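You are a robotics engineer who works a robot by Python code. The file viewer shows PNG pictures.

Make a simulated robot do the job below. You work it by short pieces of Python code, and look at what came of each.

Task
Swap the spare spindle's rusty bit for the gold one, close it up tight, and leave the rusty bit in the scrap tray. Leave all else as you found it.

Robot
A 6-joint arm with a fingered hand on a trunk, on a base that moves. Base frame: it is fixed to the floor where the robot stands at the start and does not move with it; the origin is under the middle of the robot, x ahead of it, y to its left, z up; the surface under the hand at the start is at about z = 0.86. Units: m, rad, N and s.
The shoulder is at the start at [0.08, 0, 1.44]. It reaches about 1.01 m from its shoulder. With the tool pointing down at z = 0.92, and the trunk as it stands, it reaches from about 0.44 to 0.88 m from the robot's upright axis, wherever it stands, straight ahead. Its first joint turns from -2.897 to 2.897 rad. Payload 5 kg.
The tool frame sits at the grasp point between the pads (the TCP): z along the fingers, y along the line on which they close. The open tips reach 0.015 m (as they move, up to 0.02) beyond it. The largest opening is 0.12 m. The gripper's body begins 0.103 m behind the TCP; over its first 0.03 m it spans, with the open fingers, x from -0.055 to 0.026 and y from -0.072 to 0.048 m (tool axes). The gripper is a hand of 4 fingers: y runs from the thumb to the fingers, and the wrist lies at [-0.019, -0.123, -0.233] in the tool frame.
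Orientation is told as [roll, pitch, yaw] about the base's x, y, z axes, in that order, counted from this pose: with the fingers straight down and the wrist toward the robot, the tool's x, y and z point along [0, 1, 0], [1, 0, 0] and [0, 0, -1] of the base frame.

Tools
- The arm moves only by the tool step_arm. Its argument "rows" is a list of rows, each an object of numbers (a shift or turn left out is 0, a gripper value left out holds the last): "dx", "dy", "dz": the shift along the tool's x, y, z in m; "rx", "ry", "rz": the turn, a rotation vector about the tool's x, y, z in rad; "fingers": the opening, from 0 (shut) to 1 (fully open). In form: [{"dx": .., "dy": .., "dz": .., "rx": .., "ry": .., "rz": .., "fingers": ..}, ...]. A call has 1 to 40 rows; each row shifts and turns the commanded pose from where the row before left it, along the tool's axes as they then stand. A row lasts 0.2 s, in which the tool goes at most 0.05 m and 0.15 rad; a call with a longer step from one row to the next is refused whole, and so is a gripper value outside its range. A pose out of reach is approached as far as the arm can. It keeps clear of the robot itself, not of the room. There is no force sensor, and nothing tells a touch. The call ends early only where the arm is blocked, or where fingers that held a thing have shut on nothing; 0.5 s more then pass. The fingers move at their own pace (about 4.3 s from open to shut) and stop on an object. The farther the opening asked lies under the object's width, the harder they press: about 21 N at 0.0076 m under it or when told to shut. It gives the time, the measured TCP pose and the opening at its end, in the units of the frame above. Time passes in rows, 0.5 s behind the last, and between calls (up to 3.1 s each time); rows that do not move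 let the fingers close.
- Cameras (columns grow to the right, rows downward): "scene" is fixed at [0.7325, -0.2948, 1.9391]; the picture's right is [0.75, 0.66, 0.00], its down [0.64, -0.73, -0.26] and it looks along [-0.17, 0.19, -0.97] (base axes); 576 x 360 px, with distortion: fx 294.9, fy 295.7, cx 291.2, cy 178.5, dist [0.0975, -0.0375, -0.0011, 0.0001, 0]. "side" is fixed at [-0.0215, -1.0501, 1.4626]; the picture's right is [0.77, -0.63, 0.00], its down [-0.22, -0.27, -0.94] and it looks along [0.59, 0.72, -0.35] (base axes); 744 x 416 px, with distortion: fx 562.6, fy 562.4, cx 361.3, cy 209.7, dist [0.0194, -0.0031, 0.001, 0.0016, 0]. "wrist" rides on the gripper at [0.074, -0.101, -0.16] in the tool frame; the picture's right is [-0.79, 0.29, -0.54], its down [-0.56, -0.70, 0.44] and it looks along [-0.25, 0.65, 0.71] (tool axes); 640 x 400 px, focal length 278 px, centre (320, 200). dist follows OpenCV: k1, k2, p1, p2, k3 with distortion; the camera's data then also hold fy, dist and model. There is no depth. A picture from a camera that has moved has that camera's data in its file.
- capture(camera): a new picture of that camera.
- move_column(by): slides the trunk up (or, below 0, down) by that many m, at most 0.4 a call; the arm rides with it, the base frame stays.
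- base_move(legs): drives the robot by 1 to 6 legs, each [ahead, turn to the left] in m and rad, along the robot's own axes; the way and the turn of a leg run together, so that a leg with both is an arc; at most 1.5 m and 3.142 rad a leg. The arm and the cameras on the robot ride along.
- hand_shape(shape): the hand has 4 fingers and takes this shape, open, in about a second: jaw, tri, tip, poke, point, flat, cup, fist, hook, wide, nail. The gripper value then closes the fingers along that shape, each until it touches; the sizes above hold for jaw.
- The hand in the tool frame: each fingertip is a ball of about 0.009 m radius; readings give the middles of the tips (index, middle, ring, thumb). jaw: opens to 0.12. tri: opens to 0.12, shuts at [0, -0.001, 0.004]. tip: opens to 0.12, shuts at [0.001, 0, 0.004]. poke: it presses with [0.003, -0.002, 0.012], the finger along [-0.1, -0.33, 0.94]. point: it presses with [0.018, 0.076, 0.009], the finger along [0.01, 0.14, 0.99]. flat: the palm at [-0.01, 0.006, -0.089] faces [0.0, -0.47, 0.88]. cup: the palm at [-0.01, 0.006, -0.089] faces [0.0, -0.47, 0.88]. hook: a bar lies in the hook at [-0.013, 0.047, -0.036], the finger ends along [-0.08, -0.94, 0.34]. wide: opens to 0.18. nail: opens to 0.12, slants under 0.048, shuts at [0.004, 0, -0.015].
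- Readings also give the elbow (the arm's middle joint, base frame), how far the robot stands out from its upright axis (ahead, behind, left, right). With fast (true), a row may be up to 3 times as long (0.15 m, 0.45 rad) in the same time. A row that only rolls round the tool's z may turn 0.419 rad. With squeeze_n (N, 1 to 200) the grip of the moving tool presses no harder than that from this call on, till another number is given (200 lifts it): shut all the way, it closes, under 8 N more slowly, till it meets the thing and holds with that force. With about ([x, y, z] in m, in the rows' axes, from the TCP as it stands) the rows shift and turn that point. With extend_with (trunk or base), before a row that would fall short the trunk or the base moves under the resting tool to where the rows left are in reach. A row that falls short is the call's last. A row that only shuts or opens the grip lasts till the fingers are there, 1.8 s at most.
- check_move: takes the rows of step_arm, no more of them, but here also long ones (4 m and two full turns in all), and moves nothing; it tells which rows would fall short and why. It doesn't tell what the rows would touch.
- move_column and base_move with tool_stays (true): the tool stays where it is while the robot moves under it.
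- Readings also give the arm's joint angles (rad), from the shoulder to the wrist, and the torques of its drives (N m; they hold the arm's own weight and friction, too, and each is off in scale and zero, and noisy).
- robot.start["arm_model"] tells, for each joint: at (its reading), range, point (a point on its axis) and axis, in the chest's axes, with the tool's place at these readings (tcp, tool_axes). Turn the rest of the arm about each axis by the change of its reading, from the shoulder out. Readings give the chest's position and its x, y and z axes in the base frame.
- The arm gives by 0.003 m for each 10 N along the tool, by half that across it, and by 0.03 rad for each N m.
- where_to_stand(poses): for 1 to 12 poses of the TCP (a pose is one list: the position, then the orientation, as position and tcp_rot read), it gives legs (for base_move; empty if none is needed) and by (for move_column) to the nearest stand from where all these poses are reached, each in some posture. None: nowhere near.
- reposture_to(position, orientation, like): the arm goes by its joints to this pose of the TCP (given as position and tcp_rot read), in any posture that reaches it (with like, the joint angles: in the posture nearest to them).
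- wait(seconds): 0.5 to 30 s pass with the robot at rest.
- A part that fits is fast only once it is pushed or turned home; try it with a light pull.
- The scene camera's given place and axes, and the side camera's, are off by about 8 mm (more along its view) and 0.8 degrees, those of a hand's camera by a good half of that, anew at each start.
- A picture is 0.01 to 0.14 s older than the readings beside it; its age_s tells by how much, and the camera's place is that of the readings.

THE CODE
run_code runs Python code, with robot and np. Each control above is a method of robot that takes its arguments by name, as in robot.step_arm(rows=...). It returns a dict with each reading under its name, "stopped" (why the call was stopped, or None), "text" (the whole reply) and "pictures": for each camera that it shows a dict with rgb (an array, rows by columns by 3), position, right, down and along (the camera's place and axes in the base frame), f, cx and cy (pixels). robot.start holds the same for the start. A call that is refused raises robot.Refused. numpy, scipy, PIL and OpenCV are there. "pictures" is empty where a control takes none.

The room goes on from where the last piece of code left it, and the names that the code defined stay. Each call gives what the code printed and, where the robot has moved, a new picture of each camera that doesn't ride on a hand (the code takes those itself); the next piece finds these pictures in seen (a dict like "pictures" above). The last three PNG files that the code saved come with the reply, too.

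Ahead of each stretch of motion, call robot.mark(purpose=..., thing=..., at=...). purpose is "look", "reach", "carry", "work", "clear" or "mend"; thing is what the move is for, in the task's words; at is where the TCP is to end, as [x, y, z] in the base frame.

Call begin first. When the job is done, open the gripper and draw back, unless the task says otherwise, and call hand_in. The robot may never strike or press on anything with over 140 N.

Request:
begin()

```text
The code runs in /workdir/runs/start0.
time_s: 0.0
position: [0.644, 0.3109, 1.1627]
tcp_rot: [0.001, -0.001, -0.001]
width: 0.1197
shape: jaw
fingertips: [[0.008, 0.0683, 0.0044], [-0.0138, 0.0689, 0.0056], [-0.0356, 0.0686, 0.0001], [0.0001, -0.0687, 0.0023]]
joint angles: [-0.585, 0.693, 0.0, 1.791, -0.358, -1.901, 0.365]
joint torques: [0.24, 22.05, -1.21, 7.93, -0.34, 1.37, 0.04]
elbow: [0.3229, 0.16, 1.1523]
trunk travel left (down, up): [-0.719, 0.121]
robot x, y, heading: [-0.0022, -0.0013, 0.002]
stands out: [0.736, 0.296, 0.402, 0.338]
chest position: [0.0002, -0.0001, 1.4383]
chest axes: [[1.0, 0.0, -0.0001], [0.0, 1.0, -0.0001], [0.0001, 0.0001, 1.0]]
at 0 s; pictures: scene, side
```

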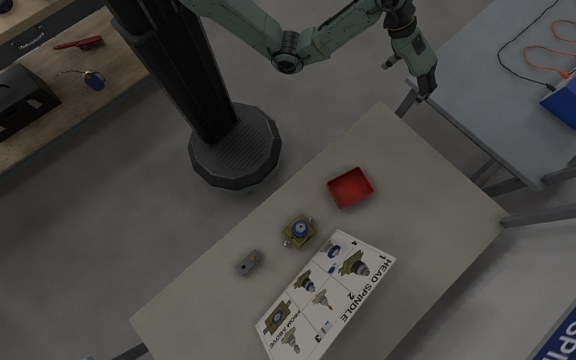

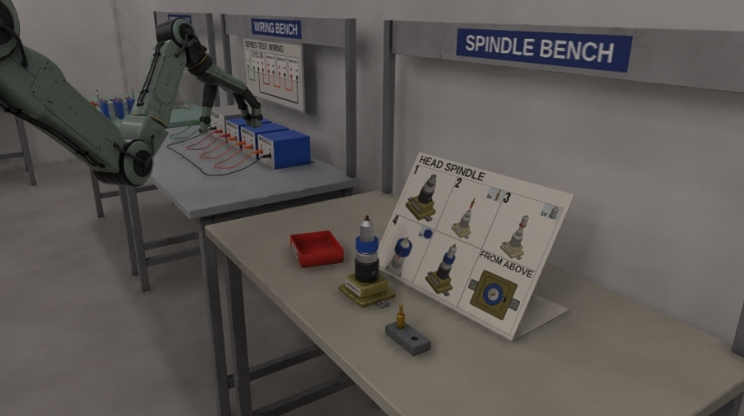

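```python
from PIL import Image
import cv2
print(robot.start.keys())
print(robot.start['arm_model'])
P=robot.start['pictures']
for k,v in P.items():
    print(k,{a:b for a,b in v.items() if a!='rgb'})
def crop(p,box,s,name,gain=1.0):
    im=np.clip(p['rgb'].astype(float)*gain,0,255).astype(np.uint8)
    I=Image.fromarray(im).crop(box); I=I.resize((I.width*s,I.height*s),Image.BICUBIC); I.save(name)
crop(P['side'],(370,140,590,350),5,'a.png',1.6)
crop(P['side'],(280,200,450,370),6,'b.png',1.6)
crop(P['scene'],(220,150,410,360),5,'c.png',1.6)
```

```text
dict_keys(['stopped', 'text', 'time_s', 'position', 'tcp_rot', 'width', 'shape', 'fingertips', 'joint angles', 'joint torques', 'elbow', 'trunk travel left (down, up)', 'robot x, y, heading', 'stands out', 'chest position', 'chest axes', 'pictures', 'arm_model'])
{'at': [-0.58381, 0.69237, 0.0, 1.79036, -0.35797, -1.90084, 0.36477], 'range': [[-2.86234, 2.86234], [-1.15192, 2.16421], [0.0, 0.0], [0.03491, 2.56563], [-2.86234, 2.86234], [-2.00713, 2.00713], [-3.00197, 3.00197]], 'point': [[0.0799, -0.0002, 0.1051], [0.0799, -0.0002, 0.0001], [0.1449, 0.0428, -0.0939], [0.3216, 0.1596, -0.2885], [0.4027, 0.2131, -0.2262], [0.5207, 0.2911, -0.0434], [0.5629, 0.2911, -0.0994]], 'axis': [[0.0001, 0.0001, -1.0], [0.5512, -0.8344, 0.0], [0.0, 0.0, 0.0], [0.5512, -0.8344, 0.0], [0.5107, 0.3374, 0.7908], [0.285, -0.9342, 0.2145], [0.6018, 0.0003, -0.7986]], 'slides': [False, False, False, False, False, False, False], 'tcp': [0.6437, 0.3106, -0.2764], 'tool_axes': [[-0.0001, 1.0, 0.0003], [1.0, 0.0001, 0.0], [0.0, 0.0003, -1.0]]}
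scene {'position': array([ 0.7325, -0.2948,  1.9391]), 'right': array([0.7529, 0.6581, 0.    ]), 'down': array([ 0.6362, -0.7278, -0.2559]), 'along': array([-0.1684,  0.1927, -0.9667]), 'f': 294.9, 'cx': 291.2, 'cy': 178.5, 'fy': 295.7, 'dist': array([ 0.0975, -0.0375, -0.0011,  0.0001,  0.    ]), 'model': 'radial', 'age_s': 0.08}
wrist {'position': array([0.5425, 0.3839, 1.3241]), 'right': array([ 0.2884, -0.7887,  0.5429]), 'down': array([-0.7002, -0.5604, -0.4423]), 'along': array([ 0.6531, -0.2526, -0.714 ]), 'f': 277.6, 'cx': 320.0, 'cy': 200.0, 'age_s': 0.044}
side {'position': array([-0.0215, -1.0501,  1.4626]), 'right': array([ 0.7729, -0.6345,  0.    ]), 'down': array([-0.2215, -0.2698, -0.9371]), 'along': array([ 0.5946,  0.7243, -0.349 ]), 'f': 562.6, 'cx': 361.3, 'cy': 209.7, 'fy': 562.4, 'dist': array([ 0.0194, -0.0031,  0.001 ,  0.0016,  0.    ]), 'model': 'radial', 'age_s': 0.044}
at 0 s; pictures: a.png, b.png, c.png
```

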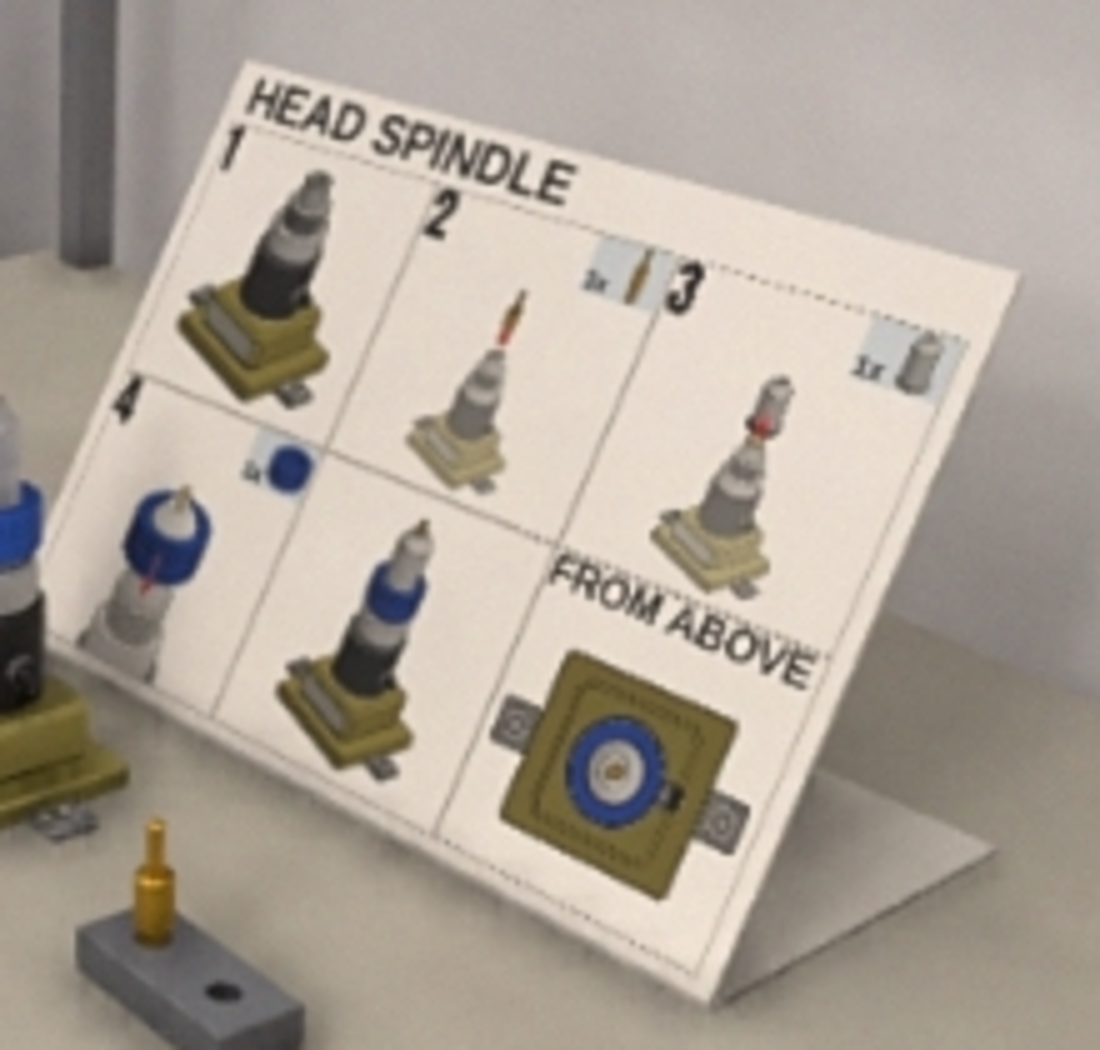

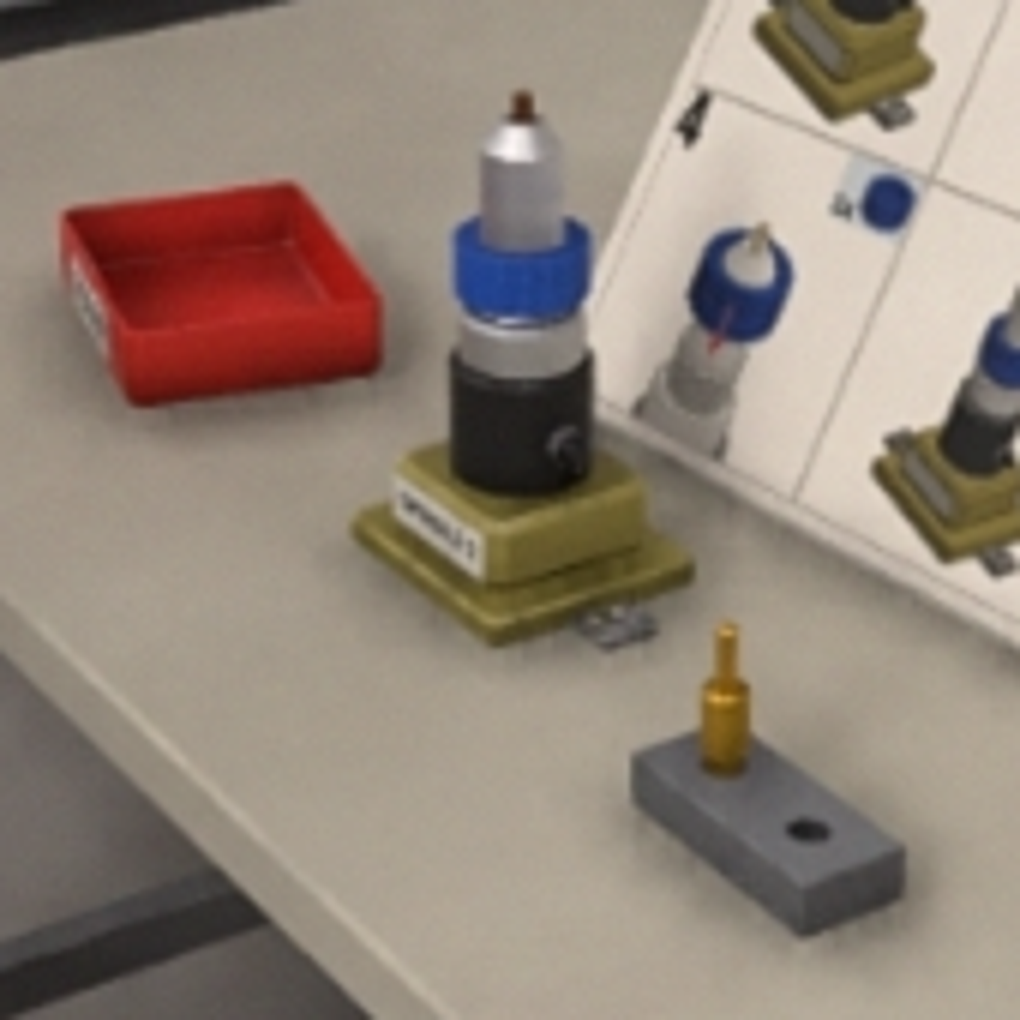

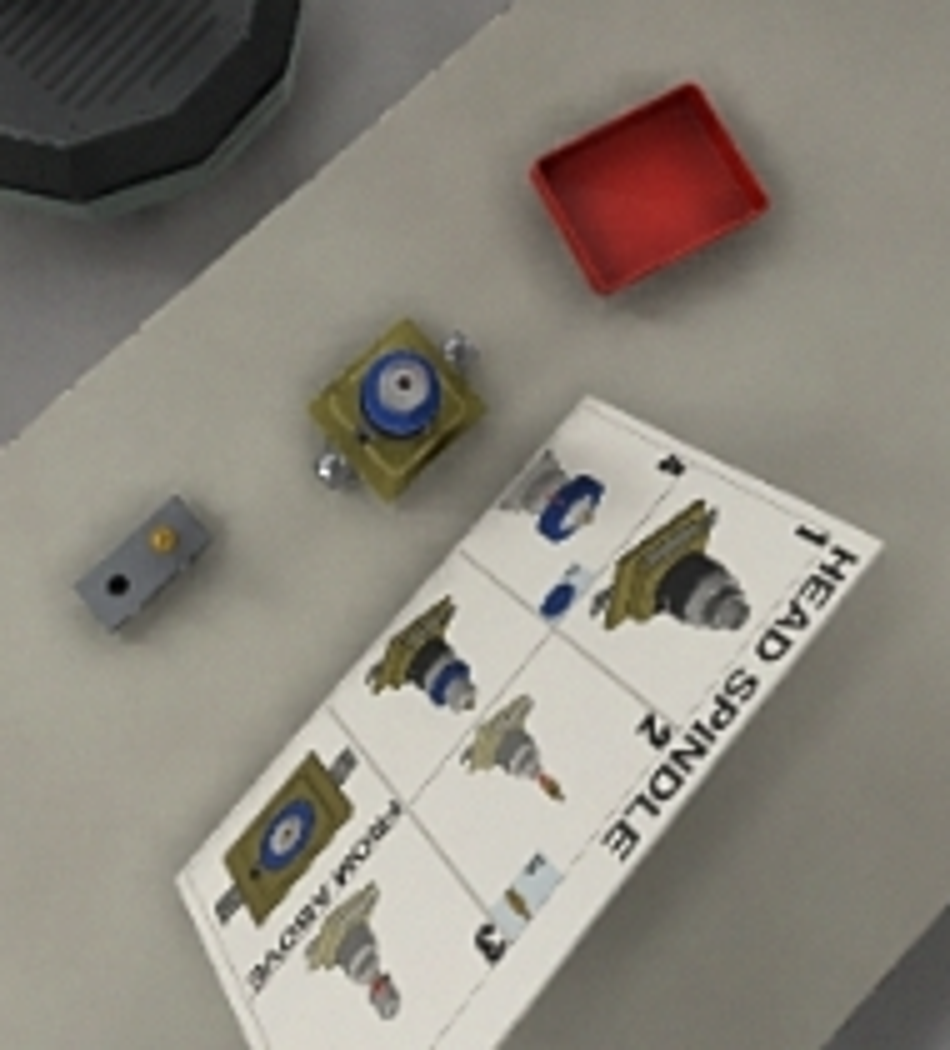

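```python
def avg(cam,n=8):
    ps=[robot.capture(camera=cam)['pictures'][cam] for i in range(n)]
    p=dict(ps[-1]); p['rgb']=np.mean([q['rgb'].astype(float) for q in ps],0)
    return p
def ray(p,u,v):
    K=np.array([[p['f'],0,p['cx']],[0,p.get('fy',p['f']),p['cy']],[0,0,1]])
    d=np.array(p.get('dist',np.zeros(5)),float)
    x,y=cv2.undistortPoints(np.array([[[u,v]]],float),K,d)[0,0]
    r=x*np.array(p['right'])+y*np.array(p['down'])+np.array(p['along'])
    return np.array(p['position']),r/np.linalg.norm(r)
def proj(p,X):
    X=np.atleast_2d(X).astype(float)
    K=np.array([[p['f'],0,p['cx']],[0,p.get('fy',p['f']),p['cy']],[0,0,1]])
    d=np.array(p.get('dist',np.zeros(5)),float)
    R=np.array([p['right'],p['down'],p['along']])
    Y=(X-p['position'])@R.T
    return cv2.projectPoints(Y,np.zeros(3),np.zeros(3),K,d)[0][:,0]
def tri(*rs):
    A=np.zeros((3,3));b=np.zeros(3)
    for o,r in rs:
        M=np.eye(3)-np.outer(r,r);A+=M;b+=M@o
    X=np.linalg.solve(A,b)
    return X,[np.linalg.norm(np.cross(X-o,r)) for o,r in rs]
def onz(p,u,v,z):
    o,r=ray(p,u,v);return o+r*(z-o[2])/r[2]
np.set_printoptions(precision=4,suppress=True)
r=robot.capture(camera='wrist');print(r['text'])
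S0=avg('side');C0=avg('scene');W0=avg('wrist',4)
def sb(x,y):return (280+(x+.5)/6-.5,200+(y+.5)/6-.5)
def sc(x,y):return (220+(x+.5)/5-.5,150+(y+.5)/5-.5)
for n,a,b in [('rust tip',(522,95),(404,383)),('gold tip',(727,625),(161,541)),('hole',(808,830),(118,584)),('tray c1',(62,213),(694,82)),('base corner',(493,625),(309,408)),('base c2',(693,560),(392,502)),('base c3',(352,522),(406,317)),('tray near',(122,338),(531,172)),('tray r',(381,295),(603,295)),('tray far',(292,183),(770,205))]:
    print(n,tri(ray(S0,*sb(*a)),ray(C0,*sc(*b))))
crop(W0,(0,0,640,400),2,'a.png',1.5)
crop(S0,(335,205,405,315),10,'b.png',1.6)
crop(C0,(270,200,330,260),16,'c.png',1.6)
print(robot.capture(camera='wrist')['time_s'])
```

```text
taken
rust tip (array([ 0.6913, -0.2061,  1.0379]), [np.float64(0.004272790623121865), np.float64(0.004272790623122159)])
gold tip (array([ 0.6323, -0.3782,  0.925 ]), [np.float64(0.004586422691155776), np.float64(0.004586422691155732)])
hole (array([ 0.6253, -0.4225,  0.8755]), [np.float64(0.0037384505315435773), np.float64(0.003738450531543317)])
tray c1 (array([0.7019, 0.1201, 0.8825]), [np.float64(0.00460504813508433), np.float64(0.004605048135084588)])
base corner (array([ 0.6439, -0.2477,  0.8624]), [np.float64(0.004326233655619154), np.float64(0.004326233655618954)])
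base c2 (array([ 0.7311, -0.2573,  0.862 ]), [np.float64(0.004810232426345565), np.float64(0.004810232426345402)])
base c3 (array([ 0.6539, -0.1521,  0.8599]), [np.float64(0.004020093681116404), np.float64(0.004020093681116657)])
tray near (array([ 0.6515, -0.0107,  0.8839]), [np.float64(0.008636513550248404), np.float64(0.00863651355024877)])
tray r (array([ 0.7499, -0.0496,  0.8889]), [np.float64(0.006229603036055518), np.float64(0.006229603036055657)])
tray far (array([0.8002, 0.0824, 0.8831]), [np.float64(0.005351965725270758), np.float64(0.005351965725270651)])
Traceback (most recent call last):
  File "code2", line 37, in <module>
    print(robot.capture(camera='wrist')['time_s'])
          ~~~~~~~~~~~~~~~~~~~~~~~~~~~~~^^^^^^^^^^
KeyError: 'time_s'
at 0 s; pictures: a.png, b.png, c.png
```

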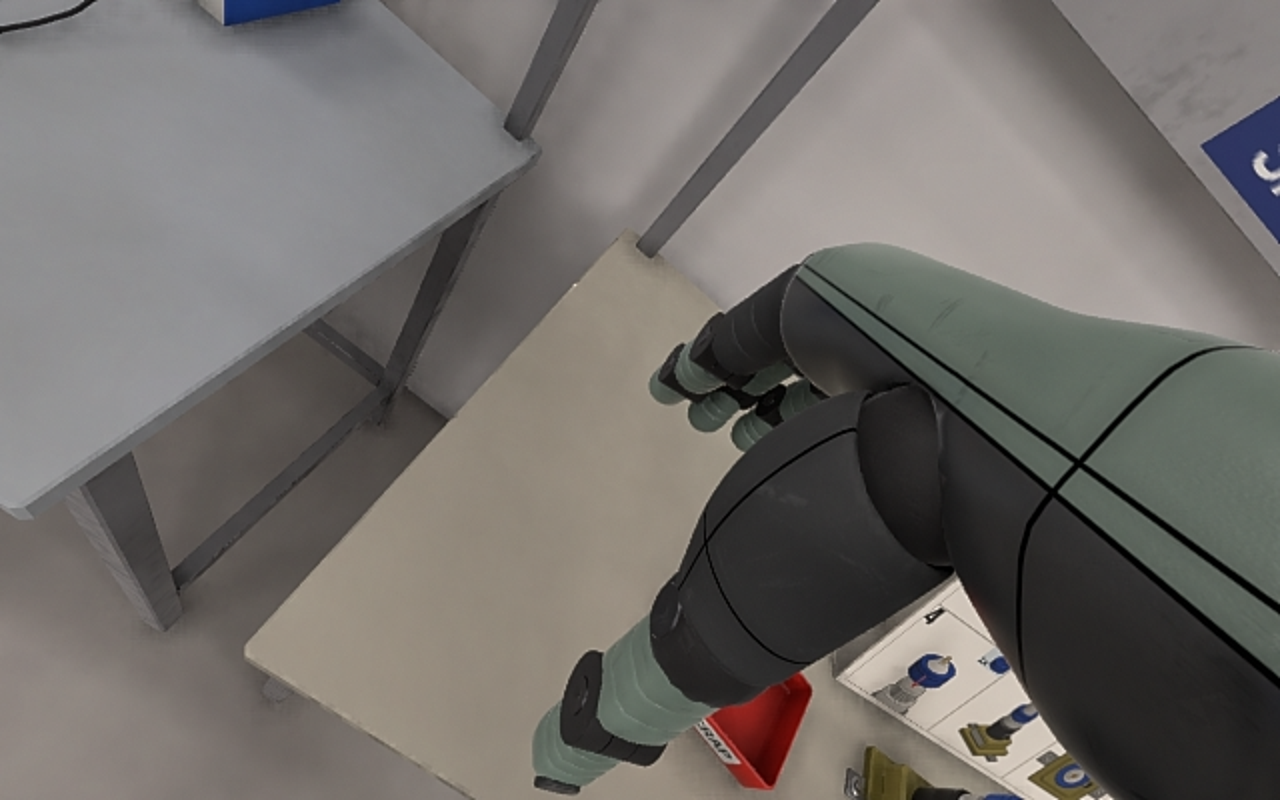

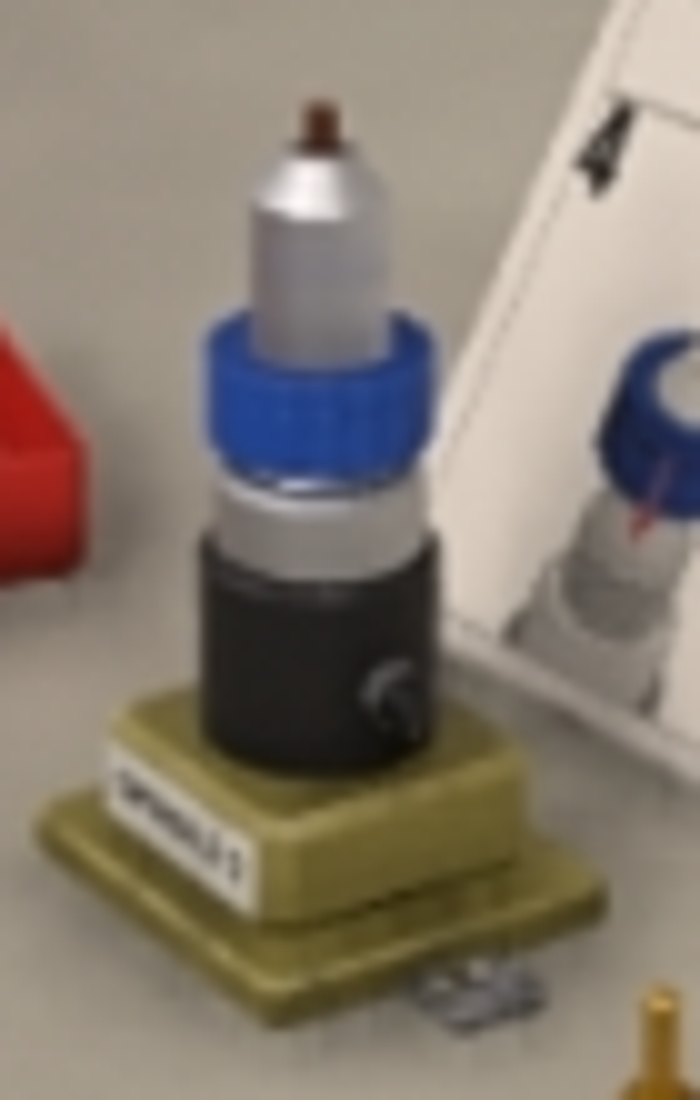

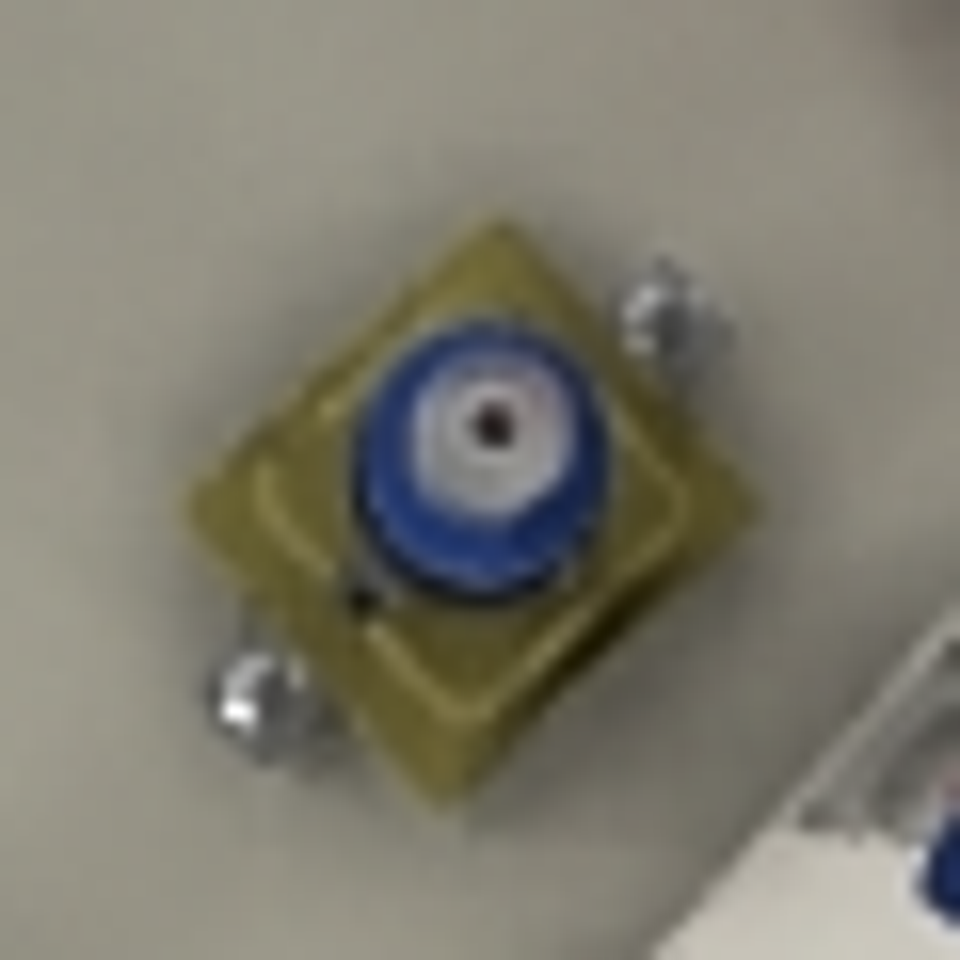

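```python
from scipy.spatial.transform import Rotation as Rot
from scipy.optimize import least_squares
def sa(x,y):return (370+(x+.5)/5-.5,140+(y+.5)/5-.5)
for n,a,b in [('card TL',(247,62),(883,543)),('card BR',(712,1005),(175,880))]:
    print(n,tri(ray(S0,*sa(*a)),ray(C0,*sc(*b))))
print('card BL',onz(C0,*sc(587,397),0.857))
print('table',onz(C0,381,101,0.855),onz(C0,130,319,0.855),onz(C0,509,213,0.855))
def hz(p,u,v,xy):
    o,r=ray(p,u,v);t=((np.array(xy)-o[:2])@r[:2])/(r[:2]@r[:2]);return o+t*r
def s10(x,y):return (335+(x+.5)/10-.5,205+(y+.5)/10-.5)
ax=(0.6913,-0.2061)
for n,a,b in [('tip',(303,105),(339,105)),('nose top',(283,152),(358,152)),('nose cyl top',(250,197),(388,197)),('nut top',(203,342),(438,342)),('nut bot',(206,445),(436,445)),('black top',(200,540),(440,540)),('black bot',(202,725),(438,725))]:
    A=hz(S0,*s10(*a),ax);B=hz(S0,*s10(*b),ax);print(n,(A+B)/2,np.linalg.norm(A-B))
AM=robot.start['arm_model']
R0=np.array([[0,1,0],[1,0,0],[0,0,-1]],float).T
def fk(q,full=False):
    T=np.eye(4);pts=[]
    for i in range(7):
        a=np.array(AM['axis'][i],float);p=np.array(AM['point'][i])
        pts.append(T[:3,:3]@p+T[:3,3])
        if np.linalg.norm(a)<.5: continue
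        R=Rot.from_rotvec(a/np.linalg.norm(a)*(q[i]-AM['at'][i])).as_matrix()
        M=np.eye(4);M[:3,:3]=R;M[:3,3]=p-R@p;T=T@M
    o=T[:3,:3]@np.array(AM['tcp'])+T[:3,3],T[:3,:3]@np.array(AM['tool_axes']).T
    return (*o,pts) if full else o
def Rrpy(rpy): return Rot.from_euler('xyz',rpy).as_matrix()@R0
idx=[0,1,3,4,5,6];rg=np.array(AM['range'])[idx]
def ik(p,R,q0,chest=np.array([0,0,1.4383])):
    def f(x):
        q=np.zeros(7);q[idx]=x;a,b=fk(q)
        return np.r_[a+chest-p,0.3*Rot.from_matrix(b@R.T).as_rotvec()]
    s=least_squares(f,np.clip(np.array(q0)[idx],rg[:,0]+1e-4,rg[:,1]-1e-4),bounds=(rg[:,0],rg[:,1]))
    q=np.zeros(7);q[idx]=s.x;return q,np.linalg.norm(s.fun)
for dz in [0,0.11]:
  for z in [0.98,1.08]:
    print('trunk',dz,'z',z)
    for sg in [1,-1]:
        q=np.array(AM['at'])
        for yaw in np.arange(0,3.2,0.2)*sg:
            q,e=ik(np.array([0.69,-0.205,z]),Rrpy([0,0,yaw]),q,np.array([0,0,1.4383+dz]))
            if e>1e-3: print('  fail',round(yaw,2),q);break
            if z==0.98 and abs(round(yaw/0.4)*0.4-yaw)<1e-6: print('   ',round(yaw,2),q)
```

```text
card TL (array([ 0.9396, -0.1084,  1.1149]), [np.float64(0.0044387395483437226), np.float64(0.004438739548343848)])
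card BR (array([ 0.7788, -0.5299,  0.8613]), [np.float64(0.0050088170331771525), np.float64(0.005008817033177087)])
card BL [ 0.7927 -0.112   0.857 ]
table [0.6041 0.4008 0.855 ] [ 0.4591 -0.7826  0.855 ] [1.2092 0.3345 0.855 ]
tip [ 0.6881 -0.2034  1.0392] 0.00756841119904054
nose top [ 0.688  -0.2034  1.0286] 0.015815997066576052
nose cyl top [ 0.6877 -0.2033  1.0184] 0.029184899667351362
nut top [ 0.6878 -0.2039  0.9852] 0.05016302631268747
nut bot [ 0.6879 -0.204   0.9611] 0.049436063870135195
black top [ 0.6878 -0.204   0.9386] 0.05191373748313252
black bot [ 0.6879 -0.204   0.8939] 0.05169243318846323
trunk 0 z 0.98
    0.0 [ 0.4316  0.463   0.      1.5843  0.2563 -1.4511 -0.3838]
    0.4 [ 0.4925  0.5497  0.      1.4355  0.4878 -1.5468 -0.7938]
    0.8 [ 0.5178  0.6741  0.      1.2114  0.6258 -1.675  -1.1827]
    1.2 [ 0.5101  0.8329  0.      0.9091  0.6569 -1.791  -1.5778]
    1.6 [ 0.4771  1.0807  0.      0.4032  0.57   -1.7941 -2.0367]
  fail 1.8 [ 0.4537  1.1772  0.      0.2081  0.498  -1.7763 -2.2469]
    -0.0 [ 0.4316  0.463   0.      1.5843  0.2563 -1.4511 -0.3838]
    -0.4 [ 0.3433  0.4245  0.      1.6482 -0.0345 -1.4278  0.0501]
    -0.8 [ 0.2497  0.4411  0.      1.6208 -0.3212 -1.495   0.4806]
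    -1.2 [ 0.1759  0.5096  0.      1.505  -0.5411 -1.6313  0.8832]
    -1.6 [ 0.1361  0.6199  0.      1.3105 -0.6606 -1.7936  1.267 ]
    -2.0 [ 0.1313  0.7641  0.      1.042  -0.664  -1.937   1.6646]
    -2.4 [ 0.155   0.9546  0.      0.6657 -0.5431 -1.9985  2.111 ]
  fail -2.8 [ 0.1991  1.1786  0.      0.2081 -0.3375 -1.9125  2.5688]
trunk 0 z 1.08
  fail 1.4 [ 0.4957  0.9824  0.      0.8949  0.6844 -2.0071 -1.6351]
  fail -1.8 [ 0.1306  0.7686  0.      1.3144 -0.7379 -2.0071  1.3096]
trunk 0.11 z 0.98
    0.0 [ 0.4316  0.4022  0.      1.3522  0.2771 -1.1684 -0.4635]
    0.4 [ 0.4926  0.5034  0.      1.188   0.5097 -1.2883 -0.9356]
    0.8 [ 0.5178  0.6575  0.      0.9187  0.6297 -1.4239 -1.364 ]
    1.2 [ 0.5101  0.9313  0.      0.3832  0.644  -1.4489 -1.8357]
  fail 1.4 [ 0.4953  1.0226  0.      0.2081  0.6086 -1.4564 -2.0341]
    -0.0 [ 0.4316  0.4022  0.      1.3522  0.2771 -1.1684 -0.4635]
    -0.4 [ 0.3433  0.3581  0.      1.4204 -0.0377 -1.1339  0.0611]
    -0.8 [ 0.2498  0.3771  0.      1.3913 -0.3421 -1.2173  0.5781]
    -1.2 [ 0.1759  0.4562  0.      1.2657 -0.5511 -1.3807  1.0351]
    -1.6 [ 0.1361  0.5885  0.      1.042  -0.6417 -1.5544  1.4493]
    -2.0 [ 0.1313  0.7862  0.      0.6761 -0.6159 -1.6602  1.8747]
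  fail -2.4 [ 0.1561  1.0247  0.      0.2081 -0.4903 -1.6247  2.3098]
trunk 0.11 z 1.08
  fail 1.8 [ 0.4537  1.1647  0.      0.2081  0.4964 -1.7605 -2.2538]
  fail -2.6 [ 0.1751  1.1584  0.      0.2081 -0.4246 -1.852   2.4068]
at 0 s; pictures: none, as the robot has not moved
```

```python
LOG=[]
cmd={'p':np.array([0.6439,0.3107,1.1623]),'R':R0.copy(),'f':1.0}
last={}
def show(r):
    global last
    last=r;LOG.append({k:v for k,v in r.items() if k!='pictures'})
    print('t',r['time_s'],'stopped',r['stopped'],'pos',r['position'],'rot',r['tcp_rot'],'w',r['width'])
    print('  cmd',cmd['p'],Rot.from_matrix(cmd['R']@R0.T).as_euler('xyz'),'err mm',(np.array(r['position'])-cmd['p'])*1000)
    print('  tips',r['fingertips']);print('  q',r['joint angles'],'tau',r['joint torques'],'chest',r['chest position'])
def rows_for(poses):
    p,R=cmd['p'].copy(),cmd['R'].copy();rows=[]
    for (p2,R2,f) in poses:
        d=R.T@(np.array(p2)-p);w=Rot.from_matrix(R.T@R2).as_rotvec()
        row={k:float(v) for k,v in zip(['dx','dy','dz','rx','ry','rz'],np.r_[d,w]) if abs(v)>1e-9}
        if f is not None: row['fingers']=float(np.clip(f,0,1))
        if not row: row={'dx':0.0}
        rows.append(row);p,R=np.array(p2,float),R2
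    return rows,p,R
def run(poses,**kw):
    rows,p,R=rows_for(poses)
    r=robot.step_arm(rows=rows,**kw)
    cmd['p'],cmd['R']=p,R
    for x in poses:
        if x[2] is not None: cmd['f']=x[2]
    show(r);return r
def cyaw(): return Rot.from_matrix(cmd['R']@R0.T).as_euler('xyz')[2]
def path(wps,v=0.035,w=0.13,blend=0.03,f=None,nmin=2):
    """wps: list of (x,y,z,yaw); rounded corners, eased ends"""
    P=[np.r_[cmd['p'],cyaw()]]+[np.array(a,float) for a in wps]
    pts=[P[0]]
    for i in range(1,len(P)-1):
        a,b,c=P[i-1],P[i],P[i+1]
        la=np.linalg.norm((b-a)[:3])+1e-9;lc=np.linalg.norm((c-b)[:3])+1e-9
        s=b+(a-b)*min(0.5,blend/la);e=b+(c-b)*min(0.5,blend/lc)
        for t in np.linspace(0,1,12): pts.append((1-t)**2*s+2*t*(1-t)*b+t*t*e)
    pts.append(P[-1]);pts=np.array(pts)
    d=np.diff(pts,axis=0);c=np.maximum(np.linalg.norm(d[:,:3],axis=1)/v,np.abs(d[:,3])/w)
    s=np.r_[0,np.cumsum(c)];n=max(nmin,int(np.ceil(s[-1]+1.0)))
    sp=np.ones(n)
    if n>2: sp[0]=sp[-1]=0.5
    u=np.cumsum(sp)/sp.sum()*s[-1]
    out=[]
    for k,x in enumerate(u):
        a=np.array([np.interp(x,s,pts[:,j]) for j in range(4)])
        out.append((a[:3],Rrpy([0,0,a[3]]),f))
    return out
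VIEWS={}
def view(name,n=3):
    p=avg('wrist',n);p['tcp']=np.array(last['position']);p['rpy']=np.array(last['tcp_rot']);p['tips']=np.array(last['fingertips']);p['cmd']=(cmd['p'].copy(),cmd['R'].copy());p['q']=last['joint angles']
    VIEWS[name]=p;return p
last=robot.start;view('v0')
robot.mark(purpose='reach',thing='blue nut of the spare spindle',at=[0.69,-0.205,0.98])
r=robot.hand_shape(shape='tri');show(r)
view('v0t')
r=run(path([(0.675,-0.06,1.13,-0.95)],f=0.75))
print(r['text'],r['pictures'].keys())
p=view('v1');crop(p,(0,0,640,400),2,'a.png',1.4)
```

```text
t 0.9 stopped None pos [0.6439, 0.3109, 1.1628] rot [0.001, -0.001, -0.001] w 0.1184
  cmd [0.6439 0.3107 1.1623] [0. 0. 0.] err mm [0.  0.2 0.5]
  tips [[0.0114, 0.0681, 0.004], [-0.0123, 0.069, 0.0042], [-0.0329, -0.0089, -0.0617], [-0.0002, -0.0703, 0.0017]]
  q [-0.585, 0.693, 0.0, 1.791, -0.358, -1.901, 0.365] tau [0.17, 21.65, -1.35, 7.24, -0.25, 1.41, 0.08] chest [0.0002, -0.0001, 1.4383]
t 3.8 stopped None pos [0.6755, -0.0598, 1.1302] rot [0.005, 0.002, -0.953] w 0.0909
  cmd [ 0.675 -0.06   1.13 ] [ 0.    0.   -0.95] err mm [0.5 0.2 0.2]
  tips [[0.0113, 0.0534, 0.0046], [-0.0126, 0.0531, 0.0047], [-0.0328, -0.0075, -0.0651], [0.0002, -0.0554, 0.0045]]
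  q [-0.056, 0.602, 0.0, 1.85, -0.588, -1.995, 0.635] tau [-0.68, 19.41, -0.98, 7.22, -0.72, 1.22, 0.02] chest [0.0001, -0.0001, 1.4383]
time_s: 3.8
position: [0.6755, -0.0598, 1.1302]
tcp_rot: [0.005, 0.002, -0.953]
width: 0.0909
shape: tri
fingertips: [[0.0113, 0.0534, 0.0046], [-0.0126, 0.0531, 0.0047], [-0.0328, -0.0075, -0.0651], [0.0002, -0.0554, 0.0045]]
joint angles: [-0.056, 0.602, 0.0, 1.85, -0.588, -1.995, 0.635]
joint torques: [-0.68, 19.41, -0.98, 7.22, -0.72, 1.22, 0.02]
elbow: [0.3434, 0.0128, 1.1259]
joints allow a turn about the tool's z of: [0.0, -1.92]
trunk travel left (down, up): [-0.719, 0.121]
robot x, y, heading: [-0.0022, -0.0013, 0.002]
stands out: [0.737, 0.296, 0.338, 0.338]
chest position: [0.0001, -0.0001, 1.4383]
chest axes: [[1.0, 0.0, 0.0], [0.0, 1.0, -0.0001], [0.0, 0.0001, 1.0]] dict_keys([])
at 4 s; pictures: scene, side, a.png
```

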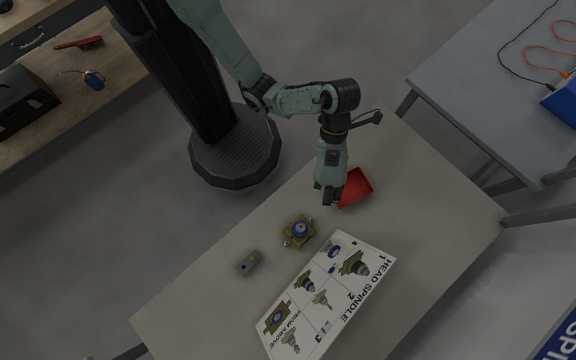

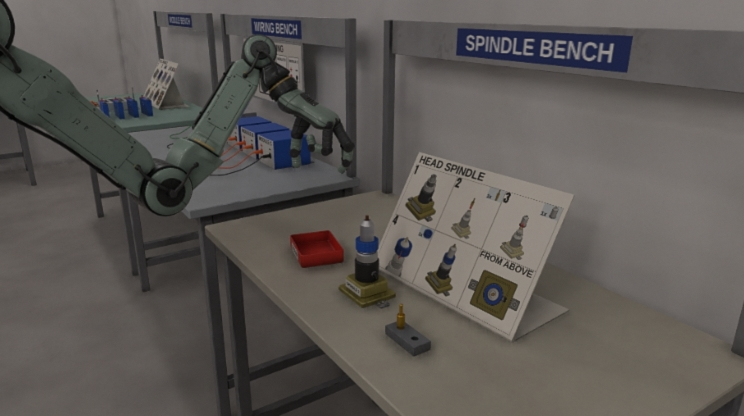

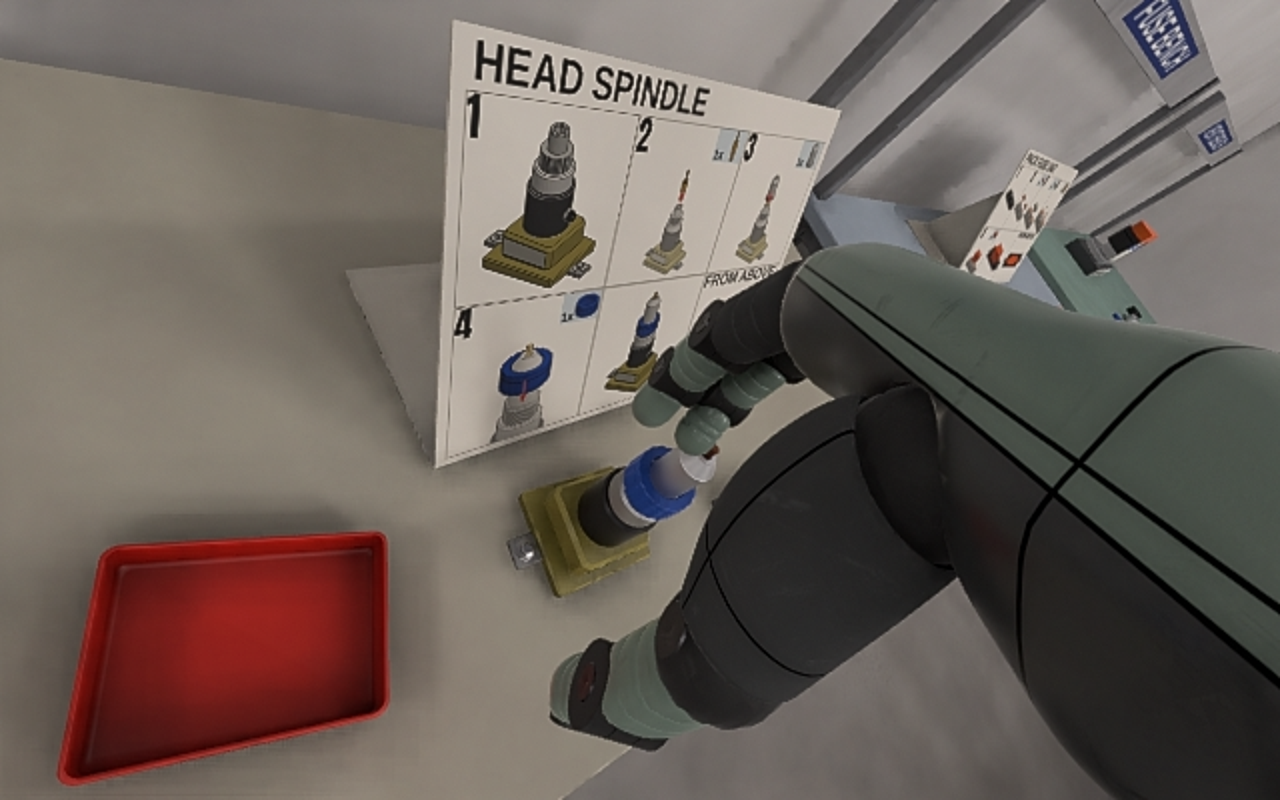

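```python
crop(VIEWS['v1'],(215,35,425,235),6,'b.png',1.3)
SS={'v1':avg('side',4)};CC={'v1':avg('scene',4)}
ps=path([(0.69,-0.204,1.065,-1.5)],f=0.68)
print(robot.check_move(rows=rows_for(ps)[0])['text'])
r=run(ps)
p=view('v2');crop(p,(0,0,640,400),2,'a.png',1.4)
SS['v2']=avg('side',4);CC['v2']=avg('scene',4)
```

```text
every row is in reach
fingertips at the last pose, as now bent (base frame): [[0.705, -0.256, 1.061], [0.682, -0.259, 1.061], [0.656, -0.198, 1.131], [0.686, -0.149, 1.062]]
t 5.5 stopped None pos [0.6896, -0.2026, 1.0669] rot [0.001, 0.005, -1.498] w 0.0807
  cmd [ 0.69  -0.204  1.065] [ 0.   0.  -1.5] err mm [-0.4  1.4  1.9]
  tips [[0.011, 0.0505, 0.0049], [-0.0117, 0.0502, 0.0049], [-0.0326, -0.0071, -0.0656], [-0.0003, -0.0514, 0.0022]]
  q [0.141, 0.668, 0.0, 1.489, -0.672, -1.913, 1.044] tau [-0.03, 21.65, -1.11, 8.43, -1.11, 0.88, 0.02] chest [0.0001, -0.0002, 1.4383]
at 5 s; pictures: scene, side, b.png, a.png
```

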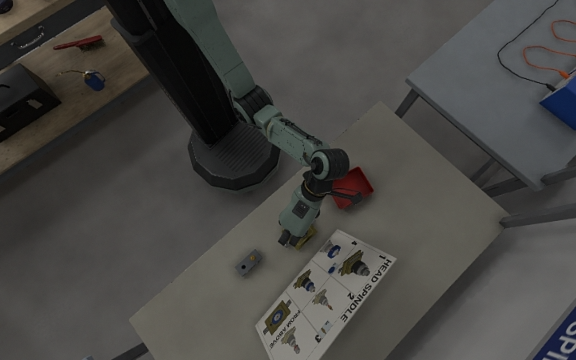

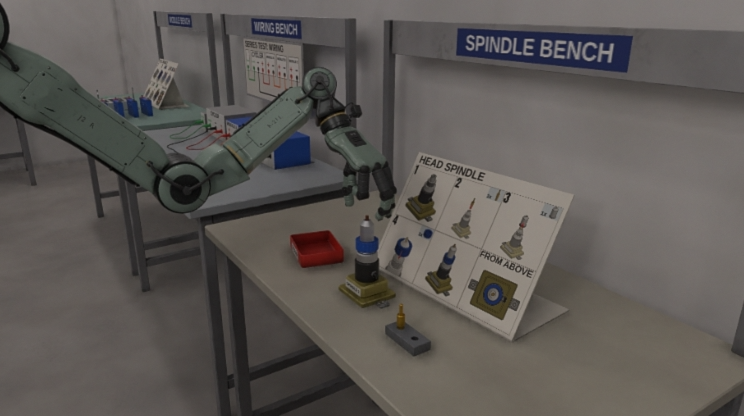

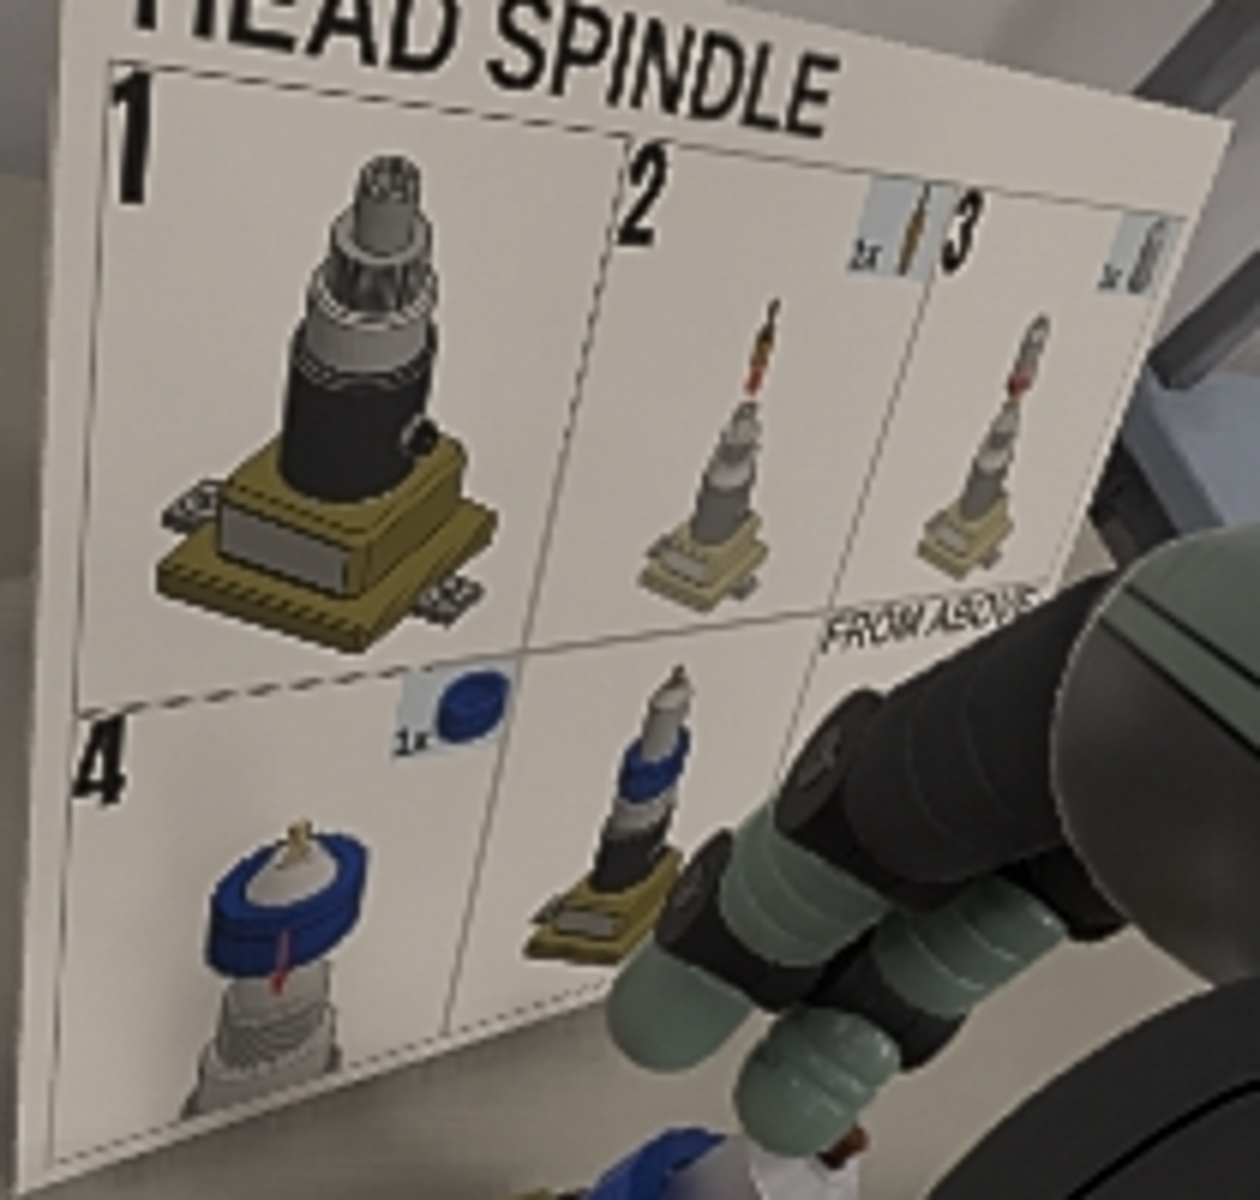

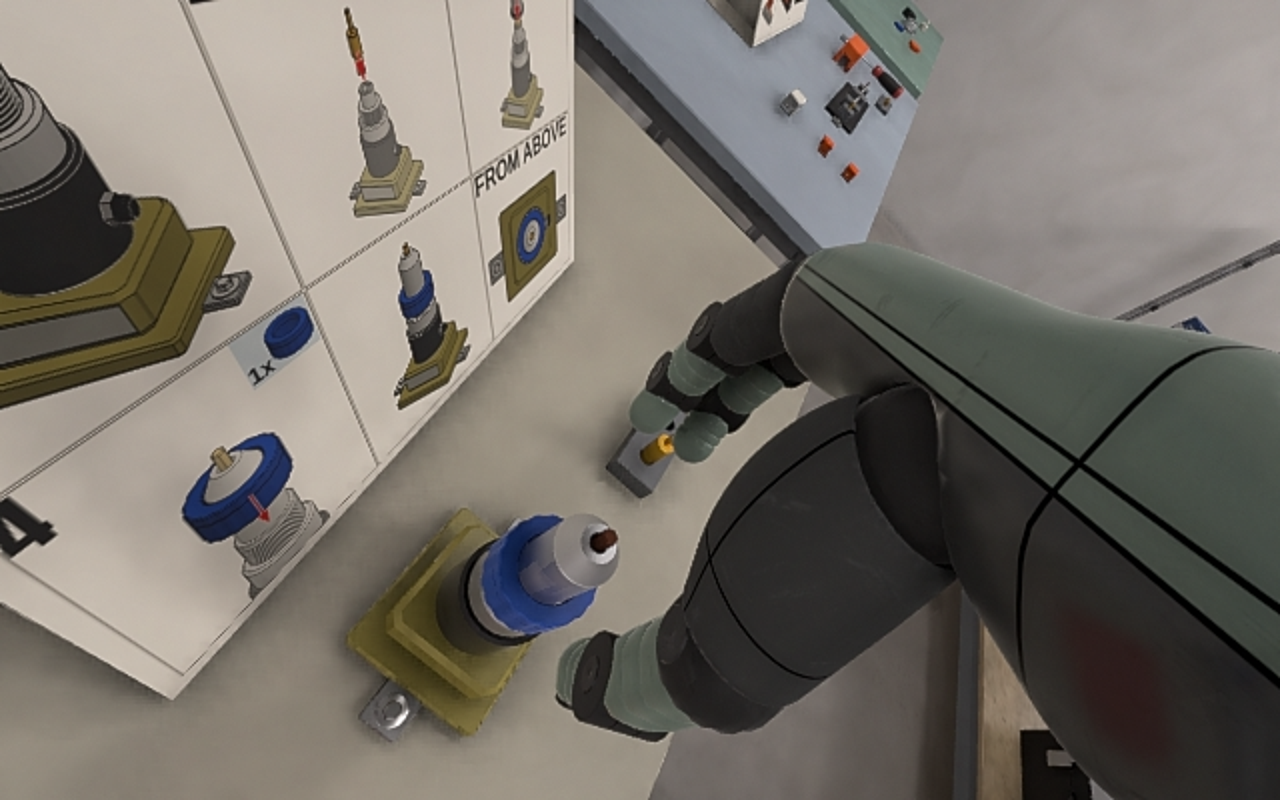

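```python
def camR(p):
    R=np.array([p['right'],p['down'],p['along']]).T
    U,_,V=np.linalg.svd(R);return U@V
for n,p in VIEWS.items():
    R=Rrpy(p['rpy']);print(n,R.T@(p['position']-p['tcp']),(R.T@camR(p)).T.ravel())
def zoom(p,box,s,gain=1.4,pts=None,step=10,lines=None):
    im=np.clip(p['rgb'].astype(float)*gain,0,255).astype(np.uint8)
    I=Image.fromarray(im).crop(box); I=np.array(I.resize((I.width*s,I.height*s),Image.BICUBIC))
    tr=lambda u,v:(int(round(((u-box[0]+.5)*s-.5)*16)),int(round(((v-box[1]+.5)*s-.5)*16)))
    if pts is not None:
        for u,v in pts: cv2.circle(I,tr(u,v),3*16,(255,0,255),1,cv2.LINE_AA,4)
    if lines is not None:
        for L in lines:
            cv2.polylines(I,[np.array([tr(u,v) for u,v in L],np.int32)],False,(0,255,0),1,cv2.LINE_AA,4)
    return I
def save(I,n): Image.fromarray(I).save(n)
def tipsW(p): return p['tcp']+p['tips']@Rrpy(p['rpy']).T
p=VIEWS['v2'];save(zoom(p,(165,180,375,380),6,pts=proj(p,tipsW(p))),'a.png')
p=VIEWS['v1'];save(zoom(p,(240,175,380,315),8,pts=proj(p,tipsW(p))),'b.png')
save(zoom(SS['v2'],(325,160,415,260),10,1.7,pts=proj(SS['v2'],tipsW(VIEWS['v2']))),'c.png')
```

```text
v0 [ 0.0731 -0.1014 -0.1614] [-0.7879  0.2897 -0.5434 -0.5616 -0.7001  0.441  -0.2526  0.6526  0.7143]
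v0t [ 0.0731 -0.1014 -0.1614] [-0.7879  0.2894 -0.5435 -0.5615 -0.7001  0.4411 -0.2529  0.6527  0.7141]
v1 [ 0.0743 -0.1008 -0.1608] [-0.7895  0.2893 -0.5413 -0.5602 -0.6999  0.443  -0.2507  0.653   0.7147]
v2 [ 0.0743 -0.1007 -0.16  ] [-0.7883  0.2874 -0.5441 -0.5612 -0.6984  0.4442 -0.2523  0.6555  0.7118]
at 5 s; pictures: a.png, b.png, c.png
```

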